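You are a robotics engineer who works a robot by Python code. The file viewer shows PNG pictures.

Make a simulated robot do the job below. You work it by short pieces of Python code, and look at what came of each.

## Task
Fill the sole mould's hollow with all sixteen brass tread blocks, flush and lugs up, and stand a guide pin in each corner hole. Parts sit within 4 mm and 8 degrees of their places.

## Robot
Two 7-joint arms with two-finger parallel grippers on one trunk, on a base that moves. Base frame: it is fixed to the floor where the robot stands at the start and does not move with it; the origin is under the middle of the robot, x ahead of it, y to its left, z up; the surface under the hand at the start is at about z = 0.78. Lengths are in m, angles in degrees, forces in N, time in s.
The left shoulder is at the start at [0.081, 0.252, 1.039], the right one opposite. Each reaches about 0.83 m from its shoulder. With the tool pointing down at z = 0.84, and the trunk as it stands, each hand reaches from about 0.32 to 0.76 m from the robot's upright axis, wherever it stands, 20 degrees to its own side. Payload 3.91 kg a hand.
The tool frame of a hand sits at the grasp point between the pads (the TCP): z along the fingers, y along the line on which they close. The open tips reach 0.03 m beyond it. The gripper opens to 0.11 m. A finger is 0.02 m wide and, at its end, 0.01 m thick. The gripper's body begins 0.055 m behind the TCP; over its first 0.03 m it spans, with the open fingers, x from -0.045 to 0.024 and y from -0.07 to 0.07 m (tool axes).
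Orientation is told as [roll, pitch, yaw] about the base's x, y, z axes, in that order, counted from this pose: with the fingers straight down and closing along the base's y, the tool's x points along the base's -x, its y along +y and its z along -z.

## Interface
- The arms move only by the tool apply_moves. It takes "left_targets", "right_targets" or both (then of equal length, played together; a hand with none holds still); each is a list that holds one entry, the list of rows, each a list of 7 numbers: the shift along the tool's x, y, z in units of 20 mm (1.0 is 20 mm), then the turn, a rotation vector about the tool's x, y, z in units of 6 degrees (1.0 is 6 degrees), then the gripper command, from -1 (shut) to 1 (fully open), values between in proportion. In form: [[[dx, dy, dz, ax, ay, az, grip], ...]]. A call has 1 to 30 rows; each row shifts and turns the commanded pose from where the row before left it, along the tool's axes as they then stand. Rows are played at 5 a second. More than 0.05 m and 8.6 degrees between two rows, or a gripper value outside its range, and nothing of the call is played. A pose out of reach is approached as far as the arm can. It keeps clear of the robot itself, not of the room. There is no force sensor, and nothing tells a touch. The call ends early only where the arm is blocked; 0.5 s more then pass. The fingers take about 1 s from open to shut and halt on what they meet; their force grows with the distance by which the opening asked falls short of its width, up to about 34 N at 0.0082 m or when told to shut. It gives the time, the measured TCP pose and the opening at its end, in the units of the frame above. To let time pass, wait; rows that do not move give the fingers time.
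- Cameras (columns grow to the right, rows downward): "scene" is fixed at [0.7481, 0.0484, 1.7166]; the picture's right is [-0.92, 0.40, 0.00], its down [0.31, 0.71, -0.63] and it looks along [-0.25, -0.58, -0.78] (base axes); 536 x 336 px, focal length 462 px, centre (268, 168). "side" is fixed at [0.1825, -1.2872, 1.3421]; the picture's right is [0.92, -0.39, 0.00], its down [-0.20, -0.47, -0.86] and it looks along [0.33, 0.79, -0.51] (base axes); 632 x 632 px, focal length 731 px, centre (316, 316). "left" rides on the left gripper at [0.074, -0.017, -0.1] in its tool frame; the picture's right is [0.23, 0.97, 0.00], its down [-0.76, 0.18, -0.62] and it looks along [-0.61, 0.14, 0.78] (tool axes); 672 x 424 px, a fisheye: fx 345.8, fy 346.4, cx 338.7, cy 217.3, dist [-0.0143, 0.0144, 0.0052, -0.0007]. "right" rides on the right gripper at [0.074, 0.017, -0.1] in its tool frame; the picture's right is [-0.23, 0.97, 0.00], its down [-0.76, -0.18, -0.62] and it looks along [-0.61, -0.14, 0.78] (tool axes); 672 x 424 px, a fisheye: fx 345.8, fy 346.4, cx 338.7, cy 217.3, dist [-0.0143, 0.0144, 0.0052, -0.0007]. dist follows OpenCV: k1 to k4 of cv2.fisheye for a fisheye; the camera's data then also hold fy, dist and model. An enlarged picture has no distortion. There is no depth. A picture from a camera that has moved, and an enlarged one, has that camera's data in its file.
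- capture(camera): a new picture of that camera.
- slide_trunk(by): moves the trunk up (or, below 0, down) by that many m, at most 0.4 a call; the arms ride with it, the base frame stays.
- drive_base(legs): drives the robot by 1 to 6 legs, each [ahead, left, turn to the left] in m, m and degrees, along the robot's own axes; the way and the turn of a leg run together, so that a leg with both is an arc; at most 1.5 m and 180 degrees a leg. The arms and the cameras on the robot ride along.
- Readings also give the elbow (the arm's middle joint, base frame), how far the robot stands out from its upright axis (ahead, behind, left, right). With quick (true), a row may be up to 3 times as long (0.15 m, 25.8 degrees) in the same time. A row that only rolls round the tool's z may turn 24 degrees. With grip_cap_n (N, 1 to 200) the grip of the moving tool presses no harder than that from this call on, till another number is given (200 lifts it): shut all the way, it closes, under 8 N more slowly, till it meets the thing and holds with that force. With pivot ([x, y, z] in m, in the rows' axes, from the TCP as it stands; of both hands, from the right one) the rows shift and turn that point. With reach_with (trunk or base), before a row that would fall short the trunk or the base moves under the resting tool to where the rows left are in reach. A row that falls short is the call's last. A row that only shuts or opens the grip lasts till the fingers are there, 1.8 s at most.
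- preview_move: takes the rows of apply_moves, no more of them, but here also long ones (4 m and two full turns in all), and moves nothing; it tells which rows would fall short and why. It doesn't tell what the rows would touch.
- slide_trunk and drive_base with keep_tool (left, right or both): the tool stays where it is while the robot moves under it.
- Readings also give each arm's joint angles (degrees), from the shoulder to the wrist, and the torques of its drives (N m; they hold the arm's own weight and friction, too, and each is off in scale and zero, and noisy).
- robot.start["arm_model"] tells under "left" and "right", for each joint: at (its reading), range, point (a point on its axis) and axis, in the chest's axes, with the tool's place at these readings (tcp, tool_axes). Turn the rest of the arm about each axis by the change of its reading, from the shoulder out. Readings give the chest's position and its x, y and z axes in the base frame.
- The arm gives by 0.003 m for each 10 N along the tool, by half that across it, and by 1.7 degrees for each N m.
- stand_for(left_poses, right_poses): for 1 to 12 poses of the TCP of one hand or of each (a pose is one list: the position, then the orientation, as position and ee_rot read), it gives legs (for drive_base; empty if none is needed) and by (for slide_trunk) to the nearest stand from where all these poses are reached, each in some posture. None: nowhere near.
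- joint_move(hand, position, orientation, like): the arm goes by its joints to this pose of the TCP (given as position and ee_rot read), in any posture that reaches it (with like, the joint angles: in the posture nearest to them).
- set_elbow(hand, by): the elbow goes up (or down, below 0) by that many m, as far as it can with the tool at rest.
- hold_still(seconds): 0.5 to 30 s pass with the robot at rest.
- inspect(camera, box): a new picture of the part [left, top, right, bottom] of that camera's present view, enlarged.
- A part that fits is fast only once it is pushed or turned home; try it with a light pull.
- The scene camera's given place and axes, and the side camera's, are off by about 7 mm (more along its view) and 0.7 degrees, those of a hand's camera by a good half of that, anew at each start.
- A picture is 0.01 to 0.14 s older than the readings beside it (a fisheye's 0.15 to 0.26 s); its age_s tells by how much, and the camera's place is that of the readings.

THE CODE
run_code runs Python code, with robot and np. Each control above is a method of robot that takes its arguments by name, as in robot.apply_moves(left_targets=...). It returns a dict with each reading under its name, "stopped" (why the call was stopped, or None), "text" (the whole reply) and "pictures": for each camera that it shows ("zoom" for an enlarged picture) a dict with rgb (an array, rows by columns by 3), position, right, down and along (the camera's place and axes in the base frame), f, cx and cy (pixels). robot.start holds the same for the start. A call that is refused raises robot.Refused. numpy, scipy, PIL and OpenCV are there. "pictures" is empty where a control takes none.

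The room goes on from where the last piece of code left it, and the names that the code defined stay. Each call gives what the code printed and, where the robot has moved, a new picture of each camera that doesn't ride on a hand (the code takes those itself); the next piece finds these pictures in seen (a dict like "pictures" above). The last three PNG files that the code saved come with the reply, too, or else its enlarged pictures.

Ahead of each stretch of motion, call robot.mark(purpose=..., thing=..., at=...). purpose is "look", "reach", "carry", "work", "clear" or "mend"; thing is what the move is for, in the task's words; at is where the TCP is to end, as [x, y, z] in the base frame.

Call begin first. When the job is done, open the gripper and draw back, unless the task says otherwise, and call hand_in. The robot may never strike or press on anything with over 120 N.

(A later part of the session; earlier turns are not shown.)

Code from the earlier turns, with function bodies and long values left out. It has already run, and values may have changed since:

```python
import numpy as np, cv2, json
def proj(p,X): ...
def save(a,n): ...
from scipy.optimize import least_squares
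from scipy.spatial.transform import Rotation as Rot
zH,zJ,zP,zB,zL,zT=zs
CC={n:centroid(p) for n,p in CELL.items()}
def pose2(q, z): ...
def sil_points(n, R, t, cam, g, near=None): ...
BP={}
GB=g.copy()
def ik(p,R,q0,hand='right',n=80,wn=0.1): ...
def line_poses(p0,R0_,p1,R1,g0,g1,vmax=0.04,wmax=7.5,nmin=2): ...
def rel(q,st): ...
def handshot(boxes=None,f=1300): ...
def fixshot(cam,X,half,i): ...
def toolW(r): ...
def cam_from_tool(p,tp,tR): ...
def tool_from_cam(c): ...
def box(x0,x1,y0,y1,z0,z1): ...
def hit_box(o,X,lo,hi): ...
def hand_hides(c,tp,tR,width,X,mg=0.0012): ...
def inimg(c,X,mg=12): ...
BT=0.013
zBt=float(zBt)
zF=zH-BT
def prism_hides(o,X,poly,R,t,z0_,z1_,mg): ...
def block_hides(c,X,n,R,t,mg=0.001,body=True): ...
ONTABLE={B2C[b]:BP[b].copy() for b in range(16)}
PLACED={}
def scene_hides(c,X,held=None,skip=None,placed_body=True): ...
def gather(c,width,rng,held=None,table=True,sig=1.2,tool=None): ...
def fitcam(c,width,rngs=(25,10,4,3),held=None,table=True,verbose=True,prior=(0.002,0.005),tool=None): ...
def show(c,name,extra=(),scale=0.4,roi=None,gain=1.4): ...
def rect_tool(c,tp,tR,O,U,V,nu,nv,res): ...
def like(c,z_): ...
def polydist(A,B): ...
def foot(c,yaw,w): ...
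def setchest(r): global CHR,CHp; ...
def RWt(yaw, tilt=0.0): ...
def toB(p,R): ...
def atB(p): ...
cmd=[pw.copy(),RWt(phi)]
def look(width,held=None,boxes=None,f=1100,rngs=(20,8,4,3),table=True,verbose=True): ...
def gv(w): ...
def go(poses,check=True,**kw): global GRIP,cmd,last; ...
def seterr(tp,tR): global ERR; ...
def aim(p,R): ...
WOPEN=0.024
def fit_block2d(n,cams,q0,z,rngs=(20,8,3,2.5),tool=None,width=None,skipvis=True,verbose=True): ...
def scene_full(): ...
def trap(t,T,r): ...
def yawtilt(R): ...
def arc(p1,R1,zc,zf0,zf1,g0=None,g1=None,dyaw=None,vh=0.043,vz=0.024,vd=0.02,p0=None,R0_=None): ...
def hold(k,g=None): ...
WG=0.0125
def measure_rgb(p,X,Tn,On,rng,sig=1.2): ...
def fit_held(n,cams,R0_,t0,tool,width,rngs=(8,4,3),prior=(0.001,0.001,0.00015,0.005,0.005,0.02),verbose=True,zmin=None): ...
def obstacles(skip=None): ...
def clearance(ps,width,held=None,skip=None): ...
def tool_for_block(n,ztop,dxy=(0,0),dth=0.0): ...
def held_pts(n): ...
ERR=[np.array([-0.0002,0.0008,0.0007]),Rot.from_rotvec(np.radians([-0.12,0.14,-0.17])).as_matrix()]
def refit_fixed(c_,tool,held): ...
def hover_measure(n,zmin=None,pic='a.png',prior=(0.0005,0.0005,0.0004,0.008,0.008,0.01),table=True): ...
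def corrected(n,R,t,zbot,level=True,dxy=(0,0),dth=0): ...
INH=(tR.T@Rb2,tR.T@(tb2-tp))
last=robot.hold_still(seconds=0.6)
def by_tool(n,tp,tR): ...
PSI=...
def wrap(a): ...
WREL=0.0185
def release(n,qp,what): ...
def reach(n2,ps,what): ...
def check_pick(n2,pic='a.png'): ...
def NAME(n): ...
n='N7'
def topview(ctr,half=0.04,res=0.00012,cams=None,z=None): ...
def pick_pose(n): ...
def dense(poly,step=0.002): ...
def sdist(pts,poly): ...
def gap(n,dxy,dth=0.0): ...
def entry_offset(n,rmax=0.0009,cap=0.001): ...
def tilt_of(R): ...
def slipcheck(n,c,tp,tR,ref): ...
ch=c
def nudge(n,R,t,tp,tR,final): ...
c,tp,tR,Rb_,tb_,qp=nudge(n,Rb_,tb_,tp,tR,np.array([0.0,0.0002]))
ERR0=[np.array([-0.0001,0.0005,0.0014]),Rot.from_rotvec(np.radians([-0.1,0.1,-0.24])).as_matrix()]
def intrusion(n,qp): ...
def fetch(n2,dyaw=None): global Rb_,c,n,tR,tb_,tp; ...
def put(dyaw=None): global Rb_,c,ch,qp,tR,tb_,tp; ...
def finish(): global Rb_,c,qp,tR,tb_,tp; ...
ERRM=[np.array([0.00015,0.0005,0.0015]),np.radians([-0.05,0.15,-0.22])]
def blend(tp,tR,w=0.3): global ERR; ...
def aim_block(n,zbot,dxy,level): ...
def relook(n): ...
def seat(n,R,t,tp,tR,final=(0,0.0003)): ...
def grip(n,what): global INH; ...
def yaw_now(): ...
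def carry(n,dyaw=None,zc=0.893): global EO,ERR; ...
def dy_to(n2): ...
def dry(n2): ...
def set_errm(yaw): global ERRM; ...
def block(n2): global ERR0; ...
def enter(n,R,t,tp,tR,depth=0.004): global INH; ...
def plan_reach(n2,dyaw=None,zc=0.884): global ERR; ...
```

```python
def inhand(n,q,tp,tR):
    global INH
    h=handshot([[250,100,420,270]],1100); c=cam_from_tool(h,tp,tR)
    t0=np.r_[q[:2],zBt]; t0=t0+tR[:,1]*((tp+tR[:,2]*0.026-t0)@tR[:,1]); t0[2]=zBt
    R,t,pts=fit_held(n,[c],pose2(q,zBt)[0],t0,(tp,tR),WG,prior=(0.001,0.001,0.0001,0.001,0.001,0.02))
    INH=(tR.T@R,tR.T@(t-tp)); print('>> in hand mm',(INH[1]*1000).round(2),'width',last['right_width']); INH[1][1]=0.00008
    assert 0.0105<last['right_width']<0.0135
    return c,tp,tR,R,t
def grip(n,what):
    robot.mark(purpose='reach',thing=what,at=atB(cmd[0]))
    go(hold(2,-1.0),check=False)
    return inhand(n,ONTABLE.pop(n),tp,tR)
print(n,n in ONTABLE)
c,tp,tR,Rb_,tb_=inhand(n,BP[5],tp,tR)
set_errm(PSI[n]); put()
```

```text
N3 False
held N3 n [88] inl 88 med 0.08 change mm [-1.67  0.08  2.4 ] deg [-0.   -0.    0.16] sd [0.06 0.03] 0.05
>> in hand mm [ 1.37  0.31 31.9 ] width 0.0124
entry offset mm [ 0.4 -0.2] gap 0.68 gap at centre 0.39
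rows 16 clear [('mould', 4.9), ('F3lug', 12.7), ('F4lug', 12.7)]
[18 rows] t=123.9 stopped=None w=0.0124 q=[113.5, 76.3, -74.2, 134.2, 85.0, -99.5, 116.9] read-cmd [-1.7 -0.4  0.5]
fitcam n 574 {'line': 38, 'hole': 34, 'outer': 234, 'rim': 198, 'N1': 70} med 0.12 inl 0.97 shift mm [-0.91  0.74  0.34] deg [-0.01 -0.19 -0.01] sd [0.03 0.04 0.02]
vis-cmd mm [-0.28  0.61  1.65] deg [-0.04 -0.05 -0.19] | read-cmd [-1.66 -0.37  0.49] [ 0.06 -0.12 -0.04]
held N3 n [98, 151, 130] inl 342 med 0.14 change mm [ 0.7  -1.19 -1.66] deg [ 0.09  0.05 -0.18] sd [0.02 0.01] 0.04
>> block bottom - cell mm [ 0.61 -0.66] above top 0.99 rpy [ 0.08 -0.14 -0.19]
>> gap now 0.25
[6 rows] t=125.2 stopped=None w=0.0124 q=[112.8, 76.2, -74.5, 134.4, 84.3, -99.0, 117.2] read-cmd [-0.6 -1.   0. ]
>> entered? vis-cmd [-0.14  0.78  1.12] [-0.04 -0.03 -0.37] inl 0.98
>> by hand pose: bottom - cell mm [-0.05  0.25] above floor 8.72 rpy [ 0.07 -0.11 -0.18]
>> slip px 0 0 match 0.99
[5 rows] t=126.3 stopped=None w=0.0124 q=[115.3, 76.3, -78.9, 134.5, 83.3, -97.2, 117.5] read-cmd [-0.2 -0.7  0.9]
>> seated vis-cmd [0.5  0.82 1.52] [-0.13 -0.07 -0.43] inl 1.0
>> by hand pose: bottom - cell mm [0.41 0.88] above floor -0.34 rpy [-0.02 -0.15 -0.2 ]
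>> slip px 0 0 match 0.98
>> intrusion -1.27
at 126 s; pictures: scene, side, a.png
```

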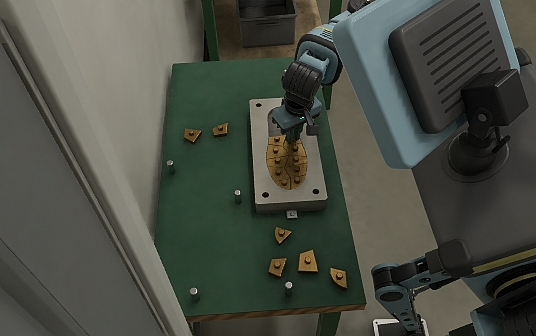

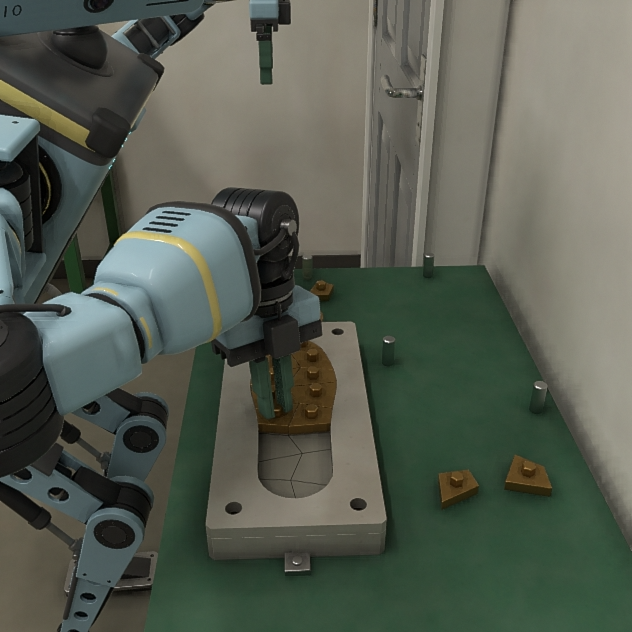

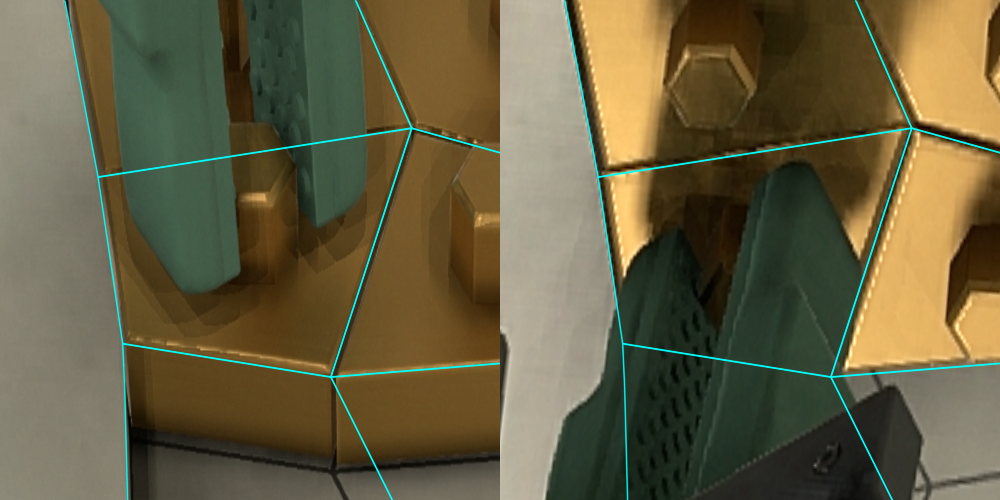

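```python
def rob(r): return np.sign(r)*np.sqrt(np.log1p(r*r))
def fit_held(n,cams,R0_,t0,tool,width,rngs=(8,4,3),prior=(0.001,0.001,0.00015,0.005,0.005,0.02),verbose=True,zmin=None):
    x=np.zeros(6); pr=np.array(prior)
    def pose(x): return Rot.from_rotvec(x[3:]).as_matrix()@R0_,t0+x[:3]
    for rng in rngs:
        ob=[]; R,t=pose(x)
        for c_ in cams:
            X,T,O,near,ang=sil_points(n,R,t,c_,GB)
            ok=inimg(c_,X,6)&(np.abs(ang)>0.04)&~scene_hides(c_,X,skip=n)&~block_hides(c_,X,n,R,t,mg=0.0006,body=False)&~hand_hides(c_,tool[0],tool[1],width,X,mg=0.0003)
            if zmin is not None: ok&=X[:,2]>zmin
            if ok.sum()==0: ob.append((c_,np.zeros(0,int),near,np.zeros((0,2)),np.zeros((0,2)))); continue
            k=c_['f']/np.linalg.norm(c_['position']-t)/7500
            qq,nn,st,off=measure_rgb(c_,X[ok],T[ok],O[ok],max(2,rng*k)); gd=st>10
            ob.append((c_,np.where(ok)[0][gd],near,qq[gd],nn[gd]))
        sc_=max(0.5,rng/6)
        def raw(x): return [((proj(c_,sil_points(n,*pose(x),c_,GB,near)[0][idx])-qq)*nn).sum(1) for c_,idx,near,qq,nn in ob]
        s_=least_squares(lambda x:np.r_[rob(np.concatenate(raw(x))/sc_),2*x/pr],x,x_scale=pr); x=s_.x
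    rs=raw(x); rr=np.concatenate(rs); R,t=pose(x)
    pts=[sil_points(n,R,t,c_,GB,near)[0][idx] for c_,idx,near,qq,nn in ob]
    if verbose: print('held',n,'n',[len(r_) for r_ in rs],'inl',[int(np.sum(np.abs(r_)<1)) for r_ in rs],'change mm',(x[:3]*1000).round(2),'deg',np.degrees(x[3:]).round(2))
    return R,t,pts
def inhand(n,q,tp,tR):
    global INH
    h=handshot([[250,100,420,270]],1100); c=cam_from_tool(h,tp,tR)
    t0=np.r_[q[:2],zBt]; t0=t0+tR[:,1]*((tp+tR[:,2]*0.026-t0)@tR[:,1]); t0[2]=zBt
    R,t,pts=fit_held(n,[c],pose2(q,zBt)[0],t0,(tp,tR),WG,prior=(0.001,0.001,0.00005,0.0005,0.0005,0.02))
    INH=(tR.T@R,tR.T@(t-tp)); print('>> in hand mm',(INH[1]*1000).round(2),'width',last['right_width']); INH[1][1]=0.00008
    assert 0.0105<last['right_width']<0.0135
    return c,tp,tR,R,t
block('F2')
```

```text
dry F2 -60 3 -60 every row is in reach
reach rows 15 [('F2', 0.7), ('N3lug', 5.1), ('F2lug', 5.4)]
[1 rows] t=126.9 stopped=None w=0.0184 q=[115.2, 76.3, -78.9, 134.5, 83.3, -97.2, 117.5] read-cmd [-0.3 -0.6  0.9]
[17 rows] t=130.4 stopped=None w=0.0243 q=[115.0, 15.7, -83.9, 102.2, 82.3, -95.5, 82.5] read-cmd [ 0.5  0.2 -0.6]
fitcam n 371 {'hole': 48, 'outer': 46, 'F0': 106, 'F2': 52, 'F1': 119} med 0.17 inl 0.95 shift mm [ 0.48 -0.44 -1.49] deg [-0.24 -0.19 -0.03] sd [0.07 0.05 0.07]
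vis-cmd mm [ 0.74 -0.57  0.12] deg [-0.27 -0.05 -0.21] | read-cmd [ 0.55  0.23 -0.57] [-0.22 -0.07 -0.05]
F2 n 48 inl 45 pose [ 45.68 325.64] 63.35 change [-0.04 -0.05] 0.09
>> hand - pick pose (tool axes) mm [-0.76 -0.94  1.18] deg [-0.24 -0.19 -0.03]
[2 rows] t=131.2 stopped=None w=0.0125 q=[115.5, 15.8, -84.8, 102.1, 82.6, -94.7, 82.5] read-cmd [ 0.7  0.4 -0.4]
held F2 n [113] inl [92] change mm [-0.5  -0.04  0.01] deg [ 0.   -0.   -0.76]
>> in hand mm [ 1.35 -0.02 30.8 ] width 0.0125
entry offset mm [-0.7 -0.5] gap 0.96 gap at centre 0.25
rows 17 clear [('mould', 4.9), ('F3lug', 9.7), ('F7lug', 14.1)]
[19 rows] t=135.1 stopped=None w=0.0125 q=[112.7, 76.7, -73.5, 119.7, 90.3, -96.5, 101.7] read-cmd [ 1.6 -1.4  0.9]
fitcam n 798 {'line': 76, 'hole': 96, 'outer': 219, 'rim': 305, 'N2': 7, 'N1': 95} med 0.14 inl 0.99 shift mm [-1.27  0.73 -0.52] deg [-0.18 -0.23  0.21] sd [0.02 0.02 0.01]
vis-cmd mm [-0.25  0.39  1.02] deg [-0.21 -0.09  0.03] | read-cmd [ 1.65 -1.37  0.87] [-0.32 -0.21  0.18]
held F2 n [92, 99, 88] inl [64, 99, 81] change mm [ 0.22 -0.32 -0.39] deg [0.02 0.11 0.77]
>> block bottom - cell mm [-0.93 -0.46] above top 1.62 rpy [-0.16 -0.12  0.98]
>> gap now 0.73
[6 rows] t=136.4 stopped=None w=0.0125 q=[112.1, 76.6, -73.7, 119.7, 89.7, -95.9, 102.9] read-cmd [0.8 0.2 1.2]
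>> entered? vis-cmd [0.28 1.13 1.78] [-0.21 -0.07 -0.12] inl 0.98
>> by hand pose: bottom - cell mm [-0.72  0.33] above floor 9.66 rpy [-0.16 -0.1  -0.03]
>> slip px 0 0 match 0.99
[5 rows] t=137.5 stopped=None w=0.0125 q=[110.9, 76.6, -74.1, 119.7, 88.7, -94.6, 102.8] read-cmd [ 0.6 -0.9  1. ]
>> seated vis-cmd [-0.2   0.54  1.94] [-0.18 -0.06 -0.19] inl 0.99
>> by hand pose: bottom - cell mm [-0.42  0.5 ] above floor -0.14 rpy [-0.13 -0.09 -0.03]
>> slip px 0 0 match 0.98
>> intrusion -0.24
at 138 s; pictures: scene, side, a.png
```

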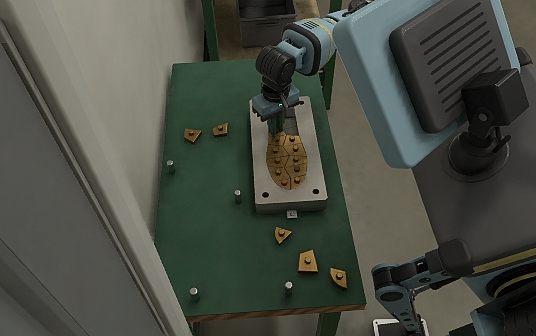

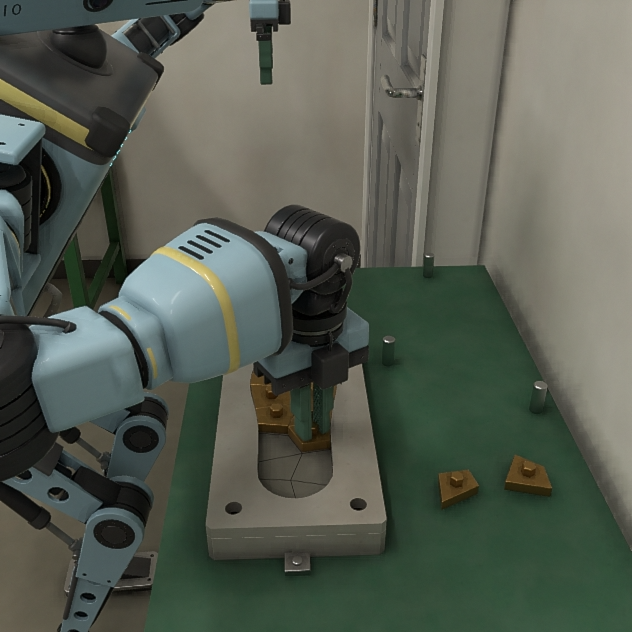

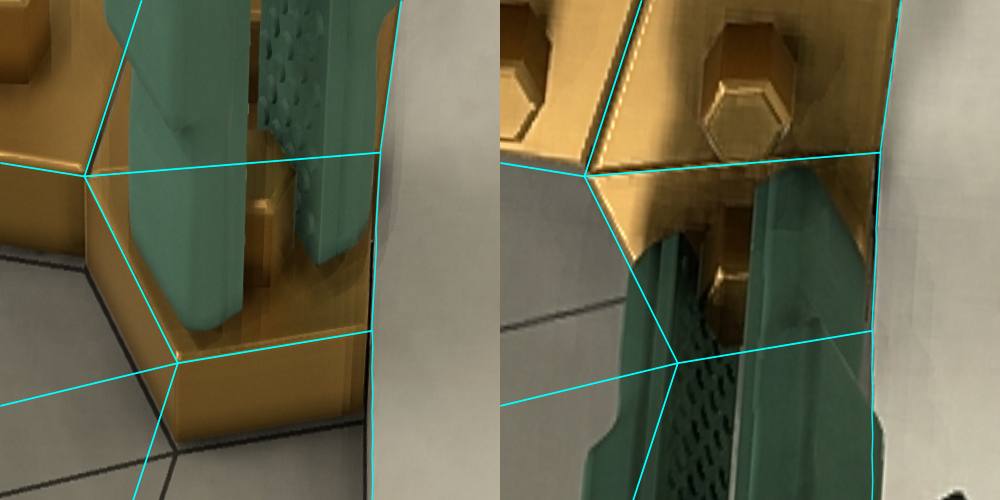

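```python
def inhand(n,q,tp,tR):
    global INH
    h=handshot([[250,100,420,270]],1100); c=cam_from_tool(h,tp,tR)
    t0=np.r_[q[:2],zBt]; t0=t0+tR[:,1]*((tp+tR[:,2]*0.026-t0)@tR[:,1]); t0[2]=zBt
    Ra=Rot.from_euler('z',yawtilt(tR)[0]-PSI[n]-0.1,degrees=True).as_matrix()
    R,t,pts=fit_held(n,[c],Ra,t0,(tp,tR),WG,prior=(0.001,0.001,0.00005,0.0005,0.0005,0.001))
    INH=(tR.T@R,tR.T@(t-tp)); print('>> in hand mm',(INH[1]*1000).round(2),'width',last['right_width']); INH[1][1]=0.00008
    assert 0.0105<last['right_width']<0.0135
    return c,tp,tR,R,t
block('N2')
```

```text
dry N2 -60 -29 0 every row is in reach
reach rows 13 [('N2', 0.6), ('mould', 4.2), ('F2lug', 5.6)]
[1 rows] t=138.3 stopped=None w=0.0182 q=[110.8, 76.6, -74.2, 119.7, 88.6, -94.5, 102.8] read-cmd [ 0.7 -0.4 -0.6]
[15 rows] t=141.4 stopped=None w=0.0243 q=[115.2, 44.1, -76.9, 59.3, 77.7, -89.2, 43.2] read-cmd [ 0.5  0.2 -0. ]
fitcam n 289 {'N2': 128, 'N1': 161} med 0.31 inl 0.85 shift mm [-0.35  2.54 -0.7 ] deg [-0.62 -0.03 -0.19] sd [0.21 0.33 0.2 ]
vis-cmd mm [-0.46  1.32  1.25] deg [-0.65  0.11 -0.37] | read-cmd [ 0.47  0.18 -0.04] [-0.03  0.14 -0.13]
N2 n 127 inl 114 pose [247.89 -87.42] -29.07 change [0.04 0.07] -0.1
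>> hand - pick pose (tool axes) mm [ 1.06  0.92 -0.04] deg [-0.62 -0.03 -0.19]
[2 rows] t=142.4 stopped=None w=0.0122 q=[115.2, 44.1, -76.9, 59.3, 77.6, -89.3, 43.2] read-cmd [ 0.5 -0.4  0.1]
held N2 n [135] inl [135] change mm [-0.3   0.32  0.02] deg [-0.01  0.01  0.06]
>> in hand mm [ 0.13  0.13 32.83] width 0.0122
entry offset mm [ 0.4 -0.8] gap 0.64 gap at centre 0.28
rows 14 clear [('mould', 5.0), ('F2lug', 11.5), ('N3lug', 13.9)]
[16 rows] t=145.7 stopped=None w=0.0122 q=[111.2, 86.2, -72.5, 130.9, 88.5, -91.1, 44.6] read-cmd [-0.3 -0.2  0.5]
fitcam n 1170 {'line': 139, 'hole': 269, 'outer': 275, 'rim': 487} med 0.12 inl 1.0 shift mm [0.18 1.3  0.48] deg [-0.2   0.06 -0.16] sd [0.01 0.02 0.01]
vis-cmd mm [0.38 1.24 1.66] deg [-0.23  0.2  -0.34] | read-cmd [-0.32 -0.17  0.47] [-0.21  0.17 -0.15]
held N2 n [136, 176, 146] inl [108, 165, 111] change mm [ 0.15  0.04 -0.47] deg [-0.02 -0.29  0.1 ]
>> block bottom - cell mm [ 0.6 -0.2] above top 2.19 rpy [-0.22 -0.23 -0.05]
>> gap now 0.2
[6 rows] t=147.0 stopped=None w=0.0122 q=[110.4, 86.5, -72.9, 130.9, 87.7, -90.2, 44.5] read-cmd [ 0.2 -0.6  0.9]
>> entered? vis-cmd [0.74 0.97 1.85] [-0.23  0.23 -0.29] inl 1.0
>> by hand pose: bottom - cell mm [ 0.43 -0.85] above floor 9.44 rpy [-0.22 -0.2  -0.04]
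>> slip px 0 0 match 0.99
[5 rows] t=148.1 stopped=None w=0.0122 q=[109.2, 86.3, -73.5, 131.2, 86.5, -88.9, 44.9] read-cmd [ 0.1 -0.5  0.2]
>> seated vis-cmd [0.61 1.03 2.16] [-0.19  0.25 -0.28] inl 1.0
>> by hand pose: bottom - cell mm [0.08 0.6 ] above floor 0.06 rpy [-0.18 -0.18 -0.07]
>> slip px 0 0 match 0.98
>> intrusion -0.94
at 148 s; pictures: scene, side, a.png
```

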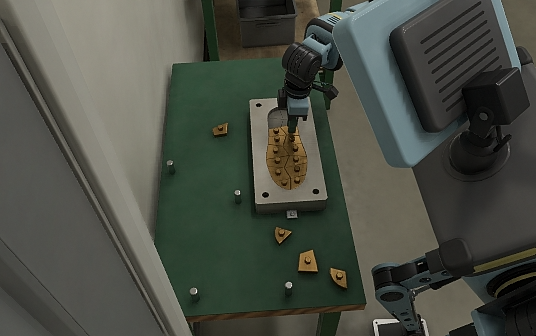

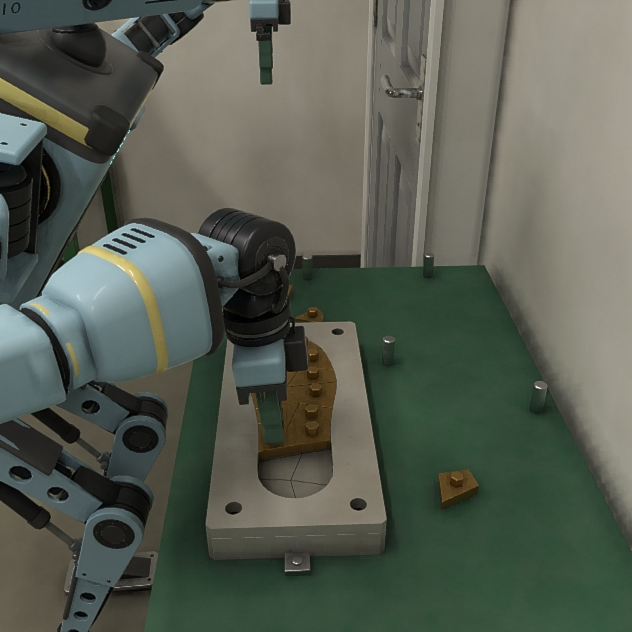

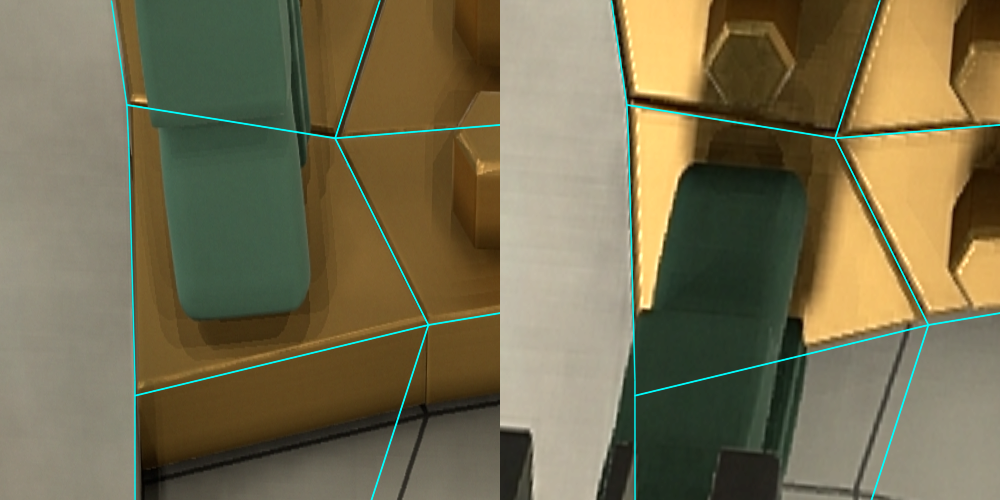

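```python
block('F1')
```

```text
dry F1 0 -54 120 every row is in reach
reach rows 16 [('F1', 0.6), ('N2lug', 5.1), ('mould', 5.4)]
[1 rows] t=148.7 stopped=None w=0.0184 q=[109.0, 86.6, -73.7, 131.5, 86.0, -88.3, 45.0] read-cmd [ 0.3 -0.7  0.1]
[18 rows] t=152.5 stopped=None w=0.0244 q=[115.7, 17.6, -86.4, 116.1, 83.4, -94.6, 151.7] read-cmd [ 0.4 -1.2 -2. ]
fitcam n 176 {'F0': 15, 'F1': 58, 'N0': 103} med 0.38 inl 0.82 shift mm [-1.95 -0.27 -1.66] deg [-0.49 -1.01  0.26] sd [0.56 0.37 0.18]
vis-cmd mm [ 0.13 -1.23  0.81] deg [-0.52 -0.87  0.08] | read-cmd [ 0.39 -1.24 -1.97] [-0.15 -0.2   0.11]
F1 n 76 inl 60 pose [-21.44 319.93] -175.34 change [0.31 0.03] -1.63
>> hand - pick pose (tool axes) mm [-0.88 -0.46  0.49] deg [-0.49 -1.01  0.26]
[2 rows] t=153.3 stopped=None w=0.0124 q=[115.7, 17.6, -86.3, 116.1, 83.4, -94.6, 151.7] read-cmd [ 0.4 -1.1 -1.7]
held F1 n [126] inl [107] change mm [ 0.1   0.08 -0.01] deg [-0.   -0.   -0.04]
>> in hand mm [ 1.43  0.13 31.5 ] width 0.0124
entry offset mm [-0.8  0. ] gap 1.06 gap at centre 0.27
rows 29 clear [('mould', 4.9), ('F2lug', 10.6), ('F7lug', 13.2)]
[30 rows] t=159.4 stopped=None w=0.0124 q=[108.3, 79.8, -69.1, 115.0, 90.7, -96.9, -85.2] read-cmd [ 2.  -1.1  1.4]
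[1 rows] t=159.7 stopped=None w=0.0124 q=[108.3, 79.8, -69.1, 115.0, 90.7, -96.9, -85.2] read-cmd [ 1.9 -1.1  1.4]
fitcam n 847 {'line': 122, 'hole': 134, 'outer': 220, 'rim': 161, 'N1': 210} med 0.19 inl 0.95 shift mm [0.24 1.46 1.02] deg [-0.32 -0.18 -0.09] sd [0.02 0.03 0.01]
vis-cmd mm [-0.02  1.44  1.73] deg [-0.35 -0.04 -0.27] | read-cmd [ 1.86 -1.1   1.35] [-0.35 -0.08 -0.14]
held F1 n [137, 89, 101] inl [114, 83, 95] change mm [ 0.23 -0.11  0.16] deg [ 0.15  0.56 -0.34]
>> block bottom - cell mm [0.13 0.61] above top 2.89 rpy [-0.17  0.38 -0.43]
>> gap now 0.07
[6 rows] t=161.0 stopped=None w=0.0124 q=[107.4, 80.2, -69.3, 115.1, 90.6, -95.6, -86.0] read-cmd [ 0.9 -1.   0.2]
>> entered? vis-cmd [-0.21  1.35  1.58] [ 0.16 -0.03 -0.15] inl 0.91
>> by hand pose: bottom - cell mm [-0.86  0.58] above floor 9.14 rpy [0.34 0.39 0.07]
>> slip px 0 0 match 0.97
[5 rows] t=162.1 stopped=None w=0.0124 q=[106.3, 80.1, -69.8, 115.0, 89.7, -94.3, -86.1] read-cmd [ 0.1 -0.1  1.7]
>> seated vis-cmd [-0.22  1.49  2.26] [ 0.07 -0.05 -0.14] inl 0.9
>> by hand pose: bottom - cell mm [0.45 1.06] above floor 0.24 rpy [0.25 0.37 0.03]
>> slip px 0 0 match 0.97
>> intrusion -0.49
at 162 s; pictures: scene, side, a.png
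```

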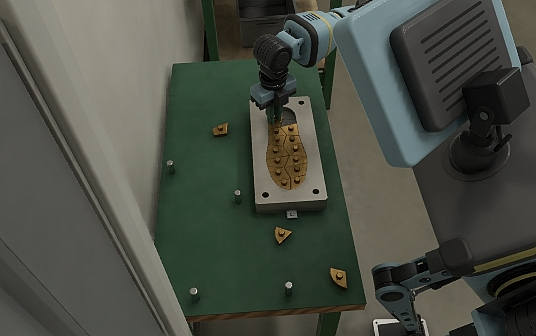

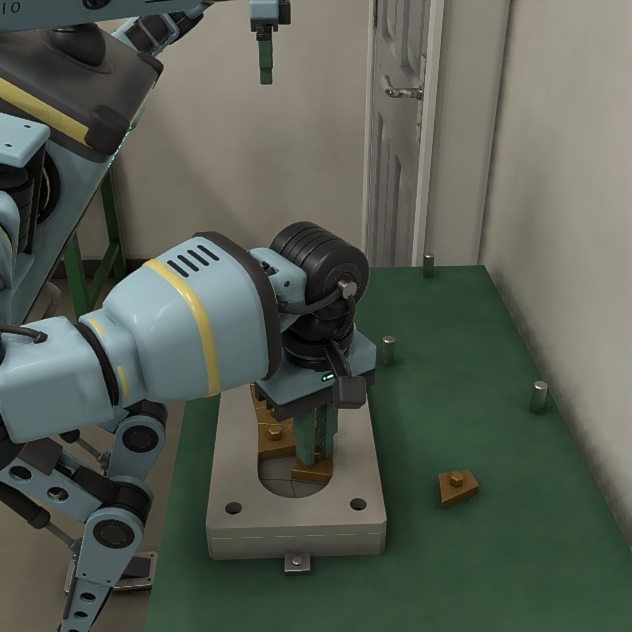

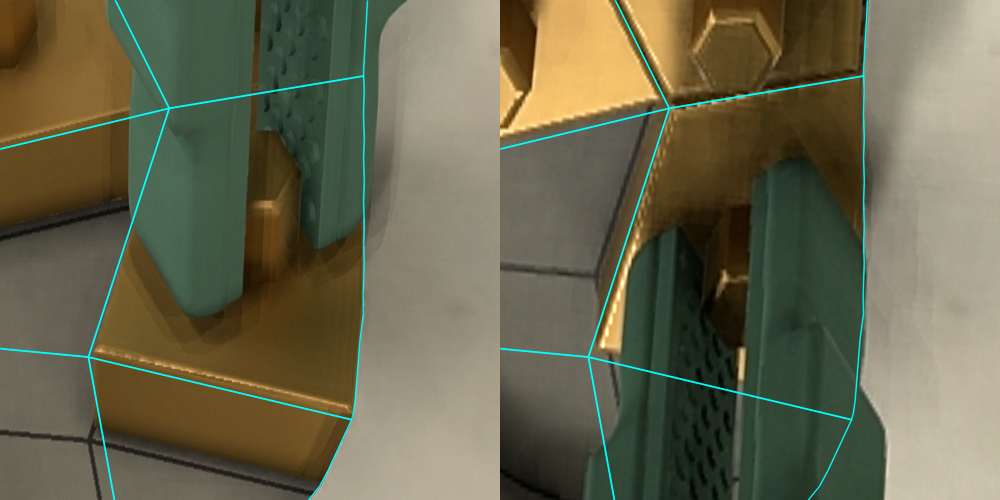

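```python
_set_errm=set_errm
def block(n2):
    global ERR0
    assert dry(n2)
    _set_errm(wrap(np.degrees(ONTABLE[n2][2])+PSI[n2])); ERR0=[ERRM[0]+[-0.0002,0.0002 if ONTABLE[n2][1]<0 else -0.0006,0.0001 if ONTABLE[n2][1]<0.2 else -0.0005],Rot.from_rotvec(ERRM[1]).as_matrix()]
    fetch(n2,dy_to(n2)); _set_errm(PSI[n2]); ERRM[0]=ERRM[0]+[0.0001,0.0007,0.0003]; put()
block('N1')
```

```text
dry N1 121 133 -60 every row is in reach
reach rows 11 [('N1', 0.6), ('mould', 4.2), ('F1lug', 5.1)]
[1 rows] t=163.1 stopped=None w=0.0186 q=[106.2, 80.1, -69.8, 115.0, 89.5, -94.1, -86.1] read-cmd [ 0.5 -0.3 -0.4]
[13 rows] t=165.8 stopped=None w=0.0244 q=[111.2, 57.2, -74.2, 78.9, 82.3, -93.5, -112.4] read-cmd [ 0.2 -0.4 -0.1]
fitcam n 211 {'hole': 48, 'outer': 47, 'N1': 116} med 0.13 inl 1.0 shift mm [-0.63  0.92  0.29] deg [ 0.11 -0.23 -0.03] sd [0.1  0.14 0.13]
vis-cmd mm [-1.13  1.71  1.56] deg [ 0.08 -0.09 -0.21] | read-cmd [ 0.19 -0.36 -0.07] [ 0.03 -0.07 -0.1 ]
N1 n 116 inl 115 pose [168.6  -99.28] -166.96 change [0.02 0.02] 0.14
>> hand - pick pose (tool axes) mm [-0.95 -0.64 -0.26] deg [ 0.11 -0.23 -0.03]
[2 rows] t=166.6 stopped=None w=0.0125 q=[111.2, 57.2, -74.2, 78.9, 82.3, -93.6, -112.3] read-cmd [ 0.2 -0.4  0.1]
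held N1 n [112] inl [112] change mm [ 0.19 -0.15 -0.01] deg [ 0.   -0.01  0.09]
>> in hand mm [ 1.16 -0.04 32.28] width 0.0125
entry offset mm [0.3 0.3] gap 0.7 gap at centre 0.4
rows 31 clear [('mould', 4.6), ('F1lug', 12.6), ('N2lug', 12.7)]
[30 rows] t=172.9 stopped=None w=0.0125 q=[106.5, 86.5, -67.9, 123.1, 91.9, -94.6, 96.4] read-cmd [-0.6  0.5 -0.3]
[3 rows] t=173.6 stopped=None w=0.0125 q=[106.5, 86.5, -67.9, 123.1, 91.9, -94.6, 96.4] read-cmd [-0.6  0.5  0.2]
fitcam n 518 {'line': 18, 'hole': 71, 'outer': 200, 'rim': 229} med 0.12 inl 0.98 shift mm [-1.35  0.08  0.03] deg [ 0.19 -0.27  0.14] sd [0.03 0.04 0.02]
vis-cmd mm [-0.24  1.06  1.4 ] deg [ 0.16 -0.13 -0.04] | read-cmd [-0.56  0.48  0.19] [ 0.16 -0.14 -0.01]
held N1 n [111, 137, 133] inl [101, 128, 108] change mm [ 0.15 -0.1  -0.29] deg [ 0.11 -0.05  0.05]
>> block bottom - cell mm [-0.01  0.83] above top 1.81 rpy [ 0.29 -0.33  0.19]
>> gap now 0.36
[6 rows] t=174.9 stopped=None w=0.0125 q=[105.7, 86.6, -68.4, 123.1, 91.2, -93.5, 96.3] read-cmd [ 0.7 -0.7  0.4]
>> entered? vis-cmd [0.1  1.17 0.47] [ 0.17 -0.1   0.09] inl 0.98
>> by hand pose: bottom - cell mm [0.05 0.66] above floor 8.01 rpy [ 0.31 -0.3   0.2 ]
>> slip px 0 0 match 0.97
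[5 rows] t=176.0 stopped=None w=0.0125 q=[104.7, 86.7, -68.9, 123.2, 90.3, -92.2, 96.3] read-cmd [-1.  -0.6  1.3]
>> seated vis-cmd [-0.03  0.96  1.91] [ 0.11 -0.21  0.1 ] inl 0.97
>> by hand pose: bottom - cell mm [-0.16  0.55] above floor 0.02 rpy [ 0.25 -0.4   0.2 ]
>> slip px 0 0 match 0.97
>> intrusion -0.86
at 176 s; pictures: scene, side, a.png
```

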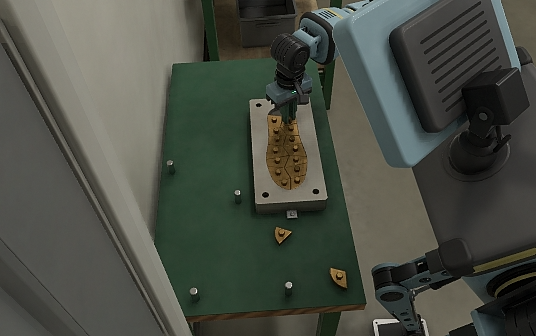

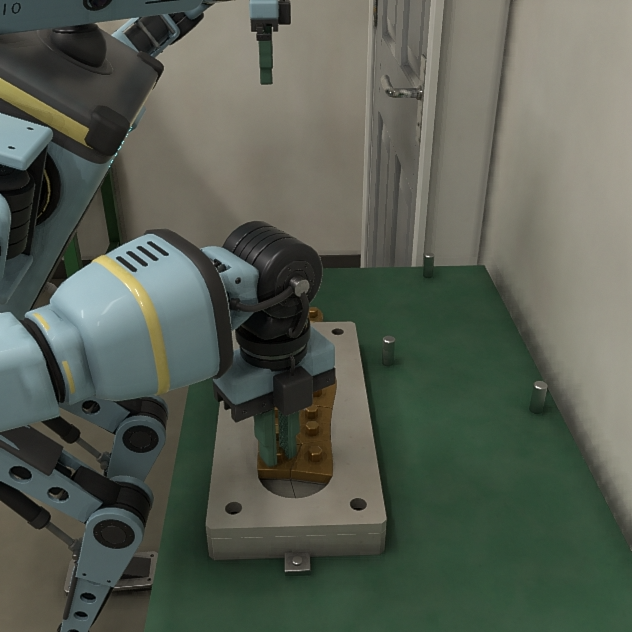

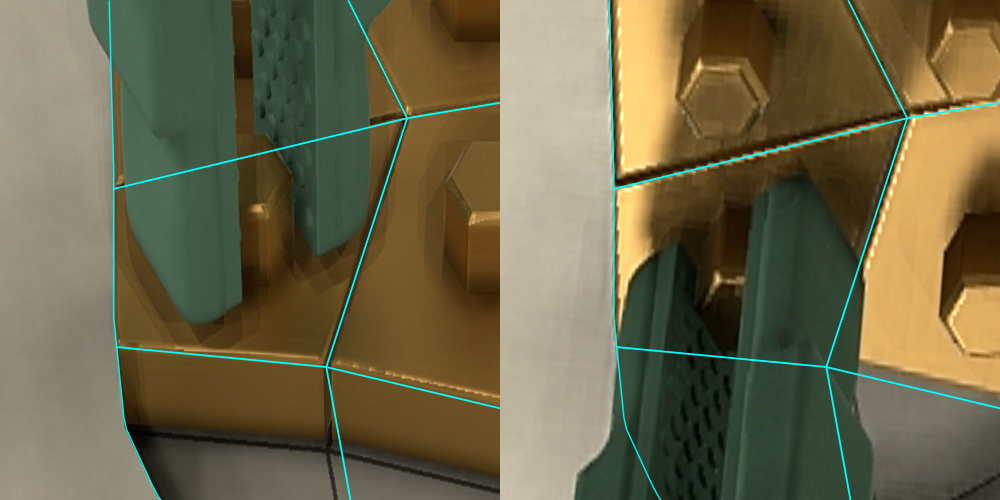

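```python
FINAL=np.array([-0.0003,0.0001])
def finish():
    global c,tp,tR,Rb_,tb_,qp
    c,tp,tR,Rb_,tb_,dz=enter(n,Rb_,tb_,tp,tR); sl=slipcheck(n,c,tp,tR,ch)
    assert (tb_[2]-BT)<zH-0.0022 and sl<3,'entry check'
    c,tp,tR,Rb_,tb_,qp=seat(n,Rb_,tb_,tp,tR,FINAL); sl=slipcheck(n,c,tp,tR,ch)
    assert (tb_[2]-BT)<zF+0.0006 and sl<4,'seat check'
    w=intrusion(n,qp); print('>> intrusion',round(w*1000,2))
    if w>-0.0002:
        c,tp,tR,Rb_,tb_,qp=nudge(n,Rb_,tb_,tp,tR,FINAL); print('>> intrusion',round(intrusion(n,qp)*1000,2))
    save(topview(CC[n],0.04,0.00016),'a.png')
block('N0')
```

```text
dry N0 -60 46 -120 every row is in reach
reach rows 20 [('N0', 1.2), ('N1lug', 5.0), ('N0lug', 5.4)]
[1 rows] t=176.6 stopped=None w=0.0182 q=[104.6, 86.7, -69.0, 123.2, 90.2, -92.1, 96.2] read-cmd [-1.  -1.3 -0.6]
[22 rows] t=181.1 stopped=None w=0.0241 q=[115.7, 8.3, -87.6, 119.8, 83.8, -95.1, 65.1] read-cmd [0.1 0.7 0.5]
fitcam n 105 {'F0': 104, 'N0': 1} med 0.19 inl 0.94 shift mm [ 6.05 -1.31  0.5 ] deg [ 0.15  0.62 -0.03] sd [0.68 0.96 2.15]
vis-cmd mm [ 4.76 -0.89  0.61] deg [ 0.12  0.76 -0.21] | read-cmd [0.09 0.69 0.53] [-0.17  0.28  0.16]
N0 n 28 inl 28 pose [-84.27 361.14] 165.51 change [-0.01 -0.02] -0.33
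>> hand - pick pose (tool axes) mm [-2.7  -4.32  0.09] deg [ 0.15  0.62 -0.03]
Traceback (most recent call last):
  File "code56", line 13, in <module>
    block('N0')
    ~~~~~^^^^^^
  File "code55", line 7, in block
    fetch(n2,dy_to(n2)); _set_errm(PSI[n2]); ERRM[0]=ERRM[0]+[0.0001,0.0007,0.0003]; put()
    ~~~~~^^^^^^^^^^^^^^
  File "code43", line 22, in fetch
    assert inl>25 and abs(d[0])<0.0025 and abs(d[1])<0.003 and abs(d[2])<0.0016,'pick check'
           ^^^^^^^^^^^^^^^^^^^^^^^^^^^^^^^^^^^^^^^^^^^^^^^^^^^^^^^^^^^^^^^^^^^^
AssertionError: pick check
at 181 s; pictures: scene, side, a.png
```

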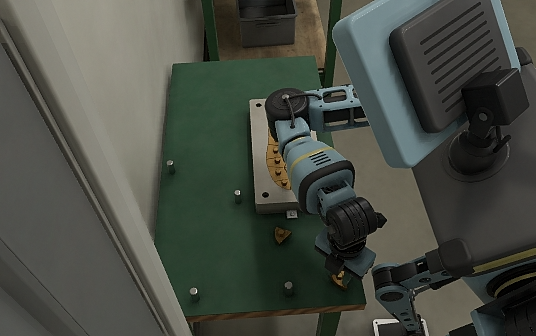

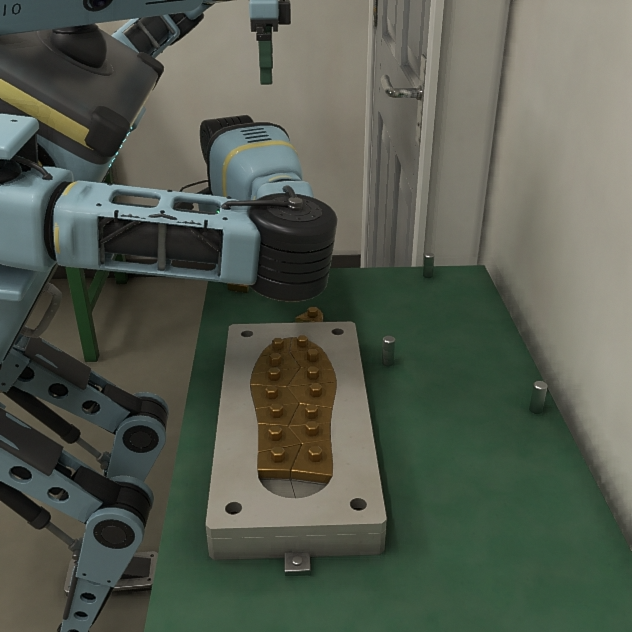

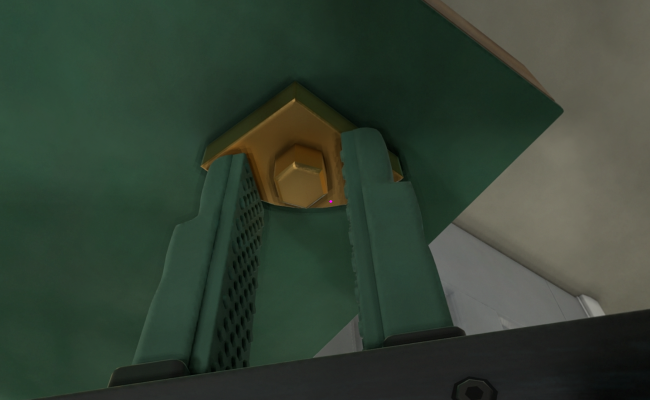

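```python
tp,tR=cmd[0]+ERR[0],ERR[1]@cmd[1]
h=handshot([[250,100,420,270]],1100); c=cam_from_tool(h,tp,tR)
q=ONTABLE[n]
R,t,pts=fit_held(n,[c],*pose2(q,zBt),(tp,tR),WOPEN,rngs=(14,8,4,3),prior=(0.002,0.002,0.001,0.001,0.001,0.005))
print('block in tool axes',(tR.T@(t-tp)*1000).round(2))
save(show(c,None,[(pts[0],(0,255,255))],scale=1.0),'a.png')
```

```text
held N0 n [96] inl [96] change mm [-0.99 -0.36  0.03] deg [ 0.   -0.   -0.35]
block in tool axes [ 0.95  0.46 31.97]
at 181 s; pictures: a.png
```

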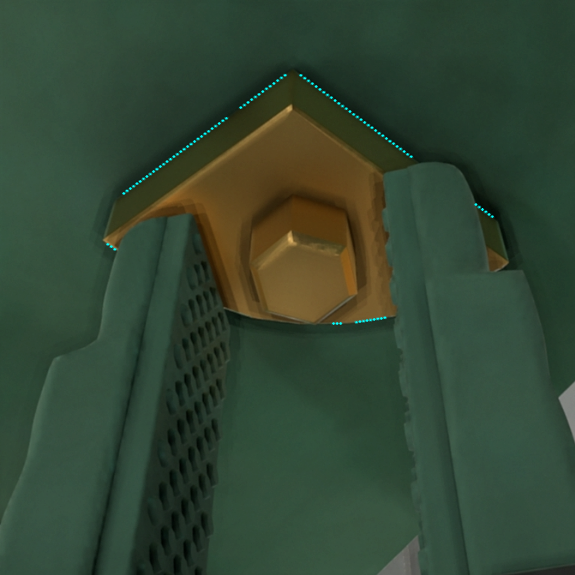

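```python
tp=tp+(np.r_[q[:2],zBt]-t)
c,tp,tR,Rb_,tb_=grip(n,NAME(n))
_set_errm(PSI[n]); ERRM[0]=ERRM[0]+[0.0001,0.0010,0.0003]
put()
```

```text
[2 rows] t=181.9 stopped=None w=0.0123 q=[115.7, 8.2, -87.5, 119.8, 83.8, -95.1, 65.2] read-cmd [0.1 0.7 0.6]
held N0 n [121] inl [120] change mm [-0.21  0.1  -0.01] deg [ 0.01  0.   -0.1 ]
>> in hand mm [ 1.02  0.22 31.97] width 0.0123
entry offset mm [0.4 0.4] gap 0.78 gap at centre 0.4
rows 28 clear [('mould', 4.7), ('N1lug', 11.9), ('N2lug', 13.0)]
[30 rows] t=188.0 stopped=None w=0.0123 q=[115.9, 89.8, -78.1, 119.5, 92.0, -93.6, 149.4] read-cmd [ 0.1 -0.  -0.7]
fitcam n 599 {'line': 40, 'hole': 119, 'outer': 203, 'rim': 237} med 0.1 inl 0.99 shift mm [-1.23  0.93 -0.26] deg [ 0.02 -0.1   0.17] sd [0.03 0.03 0.01]
vis-cmd mm [-0.96  1.42  1.13] deg [-0.01  0.04 -0.01] | read-cmd [ 0.06 -0.04 -0.7 ] [ 0.   -0.    0.11]
held N0 n [121, 88, 115] inl [115, 82, 92] change mm [-0.16 -0.16 -0.96] deg [-0.34 -0.21  0.  ]
>> block bottom - cell mm [-0.52  1.  ] above top 0.87 rpy [-0.31 -0.3   0.17]
>> gap now -0.08
[6 rows] t=189.3 stopped=None w=0.0123 q=[115.4, 89.5, -78.4, 119.4, 91.5, -92.9, 149.5] read-cmd [0.1 0.7 0.5]
>> entered? vis-cmd [0.2  2.32 1.6 ] [-0.02  0.03  0.06] inl 0.99
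>> by hand pose: bottom - cell mm [0.82 1.66] above floor 9.27 rpy [-0.33 -0.31  0.16]
>> slip px 0 0 match 0.99
[5 rows] t=190.4 stopped=None w=0.0123 q=[114.2, 89.9, -79.1, 119.4, 90.8, -91.2, 149.3] read-cmd [ 1.5 -0.1  0.6]
>> seated vis-cmd [0.11 1.95 1.97] [0.06 0.05 0.08] inl 0.98
>> by hand pose: bottom - cell mm [-0.15  1.01] above floor -0.26 rpy [-0.25 -0.29  0.19]
>> slip px 0 -1 match 0.95
>> intrusion -0.29
at 190 s; pictures: scene, side, a.png
```

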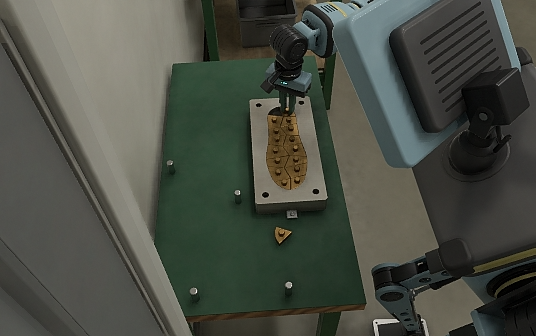

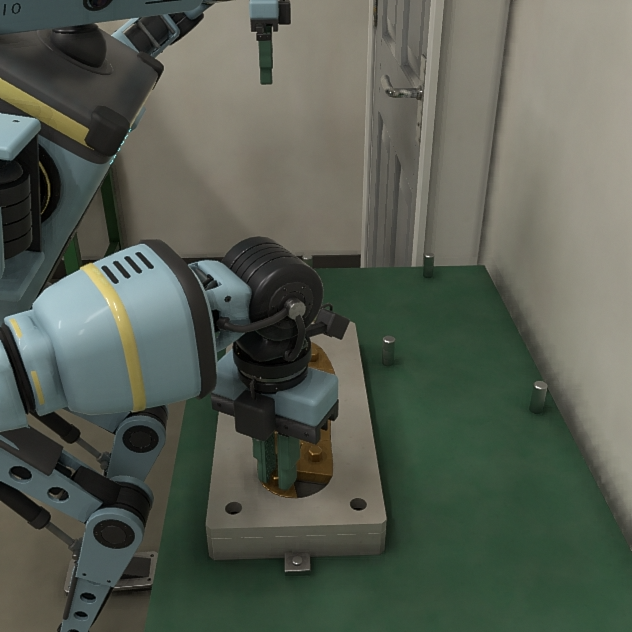

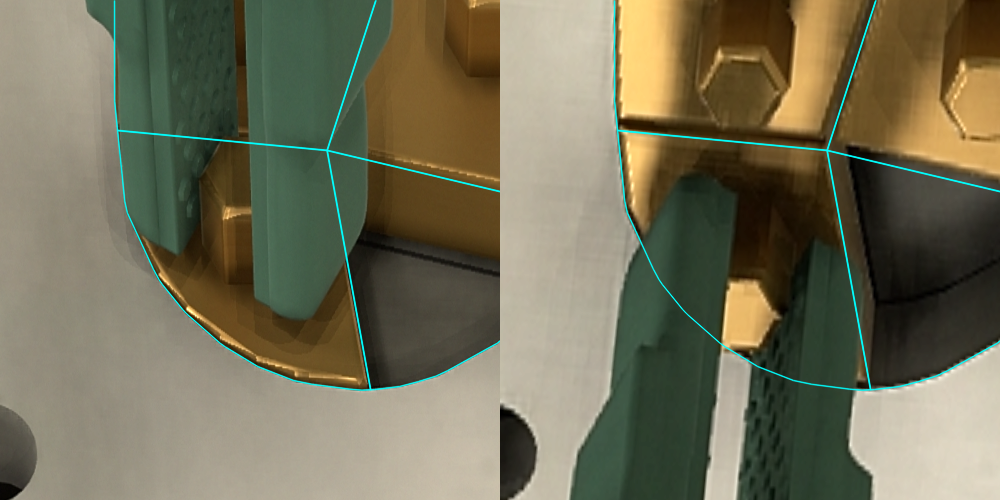

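```python
PSI['F0']=0
def check_pick(n2,pic='a.png'):
    tp,tR=cmd[0]+ERR[0],ERR[1]@cmd[1]
    c=cam_from_tool(handshot([[250,100,420,270]],1100),tp,tR); q=ONTABLE[n2]
    R,t,pts=fit_held(n2,[c],*pose2(q,zBt),(tp,tR),WOPEN,rngs=(14,8,4,3),prior=(0.002,0.002,0.001,0.001,0.001,0.005))
    tp=tp+(np.r_[q[:2],zBt]-t); pp,RR_=pick_pose(n2)
    print('>> hand - pick pose (tool axes) mm',(RR_.T@(tp-pp)*1000).round(2))
    save(show(c,None,[(pts[0],(0,255,255))],scale=0.8),pic)
    return c,tp,tR,len(pts[0])
assert dry('F0')
_set_errm(55.6); ERR0=[ERRM[0]+[0.0003,-0.0004,-0.0003],Rot.from_rotvec(ERRM[1]).as_matrix()]
fetch('F0',dy_to('F0'))
save(topview(np.array([0.005,-0.115]),0.045,0.00012),'b.png')
```

```text
dry F0 -120 56 0 every row is in reach
reach rows 29 [('F0', 1.0), ('N0lug', 5.0), ('F0lug', 5.6)]
[1 rows] t=191.0 stopped=None w=0.018 q=[114.1, 89.9, -79.1, 119.4, 90.7, -91.1, 149.3] read-cmd [ 0.7  0.1 -0.3]
Traceback (most recent call last):
  File "code59", line 13, in <module>
    fetch('F0',dy_to('F0'))
    ~~~~~^^^^^^^^^^^^^^^^^^
  File "code43", line 20, in fetch
    release(n,qp,NAME(n)); n=n2; reach(n,ps,NAME(n))
                                 ~~~~~^^^^^^^^^^^^^^
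  File "code37", line 26, in reach
    go(ps+[ps[-1]]*2)
    ~~^^^^^^^^^^^^^^^
  File "code26", line 6, in go
    assert len(rows)<=30,len(rows)
           ^^^^^^^^^^^^^
AssertionError: 31
at 191 s; pictures: scene, side
```

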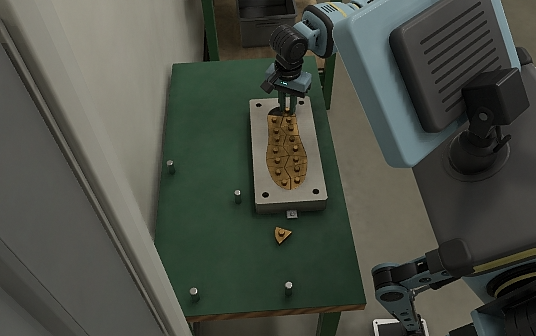

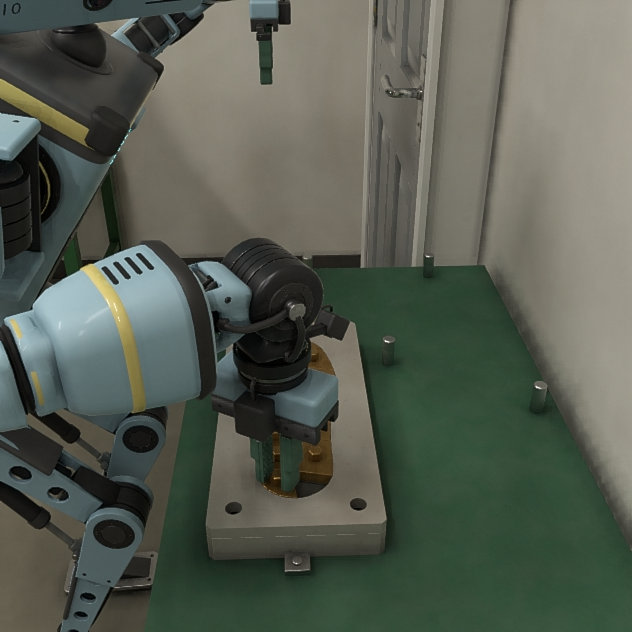

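```python
def reach(n2,ps,what):
    robot.mark(purpose='reach',thing=what,at=atB(ps[-1][0]))
    ps=ps+[ps[-1]]*2
    go(ps[:30])
    if len(ps)>30: go(ps[30:],check=False)
print(n,list(PLACED))
ps=plan_reach('F0',dy_to('F0')); reach(n,ps,NAME(n))
c,tp,tR,inl=check_pick(n); pp,RR_=pick_pose(n); d=RR_.T@(tp-pp)
assert inl>25 and abs(d[0])<0.0025 and abs(d[1])<0.003 and abs(d[2])<0.0016,'pick check'
c,tp,tR,Rb_,tb_=grip(n,NAME(n))
save(topview(np.array([0.005,-0.115]),0.045,0.00012),'b.png')
```

```text
F0 ['F7', 'N7', 'F6', 'N6', 'F5', 'N5', 'F4', 'N4', 'F3', 'N3', 'F2', 'N2', 'F1', 'N1', 'N0']
[30 rows] t=197.3 stopped=None w=0.0243 q=[116.8, 29.9, -85.5, 114.7, 84.7, -93.6, 29.0] read-cmd [-0.1  0.7 -0.4]
[1 rows] t=197.6 stopped=None w=0.0243 q=[116.8, 29.9, -85.5, 114.7, 84.7, -93.6, 29.0] read-cmd [-0.1  0.7 -0.4]
held F0 n [99] inl [99] change mm [-0.4  -0.25  0.61] deg [-0.    0.   -0.09]
>> hand - pick pose (tool axes) mm [-0.43 -0.19  0.61]
[2 rows] t=198.6 stopped=None w=0.0121 q=[116.8, 29.9, -85.5, 114.7, 84.7, -93.6, 29.0] read-cmd [-0.1  0.6 -0.4]
held F0 n [83] inl [83] change mm [-0.1   0.06  0.  ] deg [-0.  0. -0.]
>> in hand mm [ 0.44  0.12 31.39] width 0.0121
at 199 s; pictures: scene, side, a.png, b.png
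```

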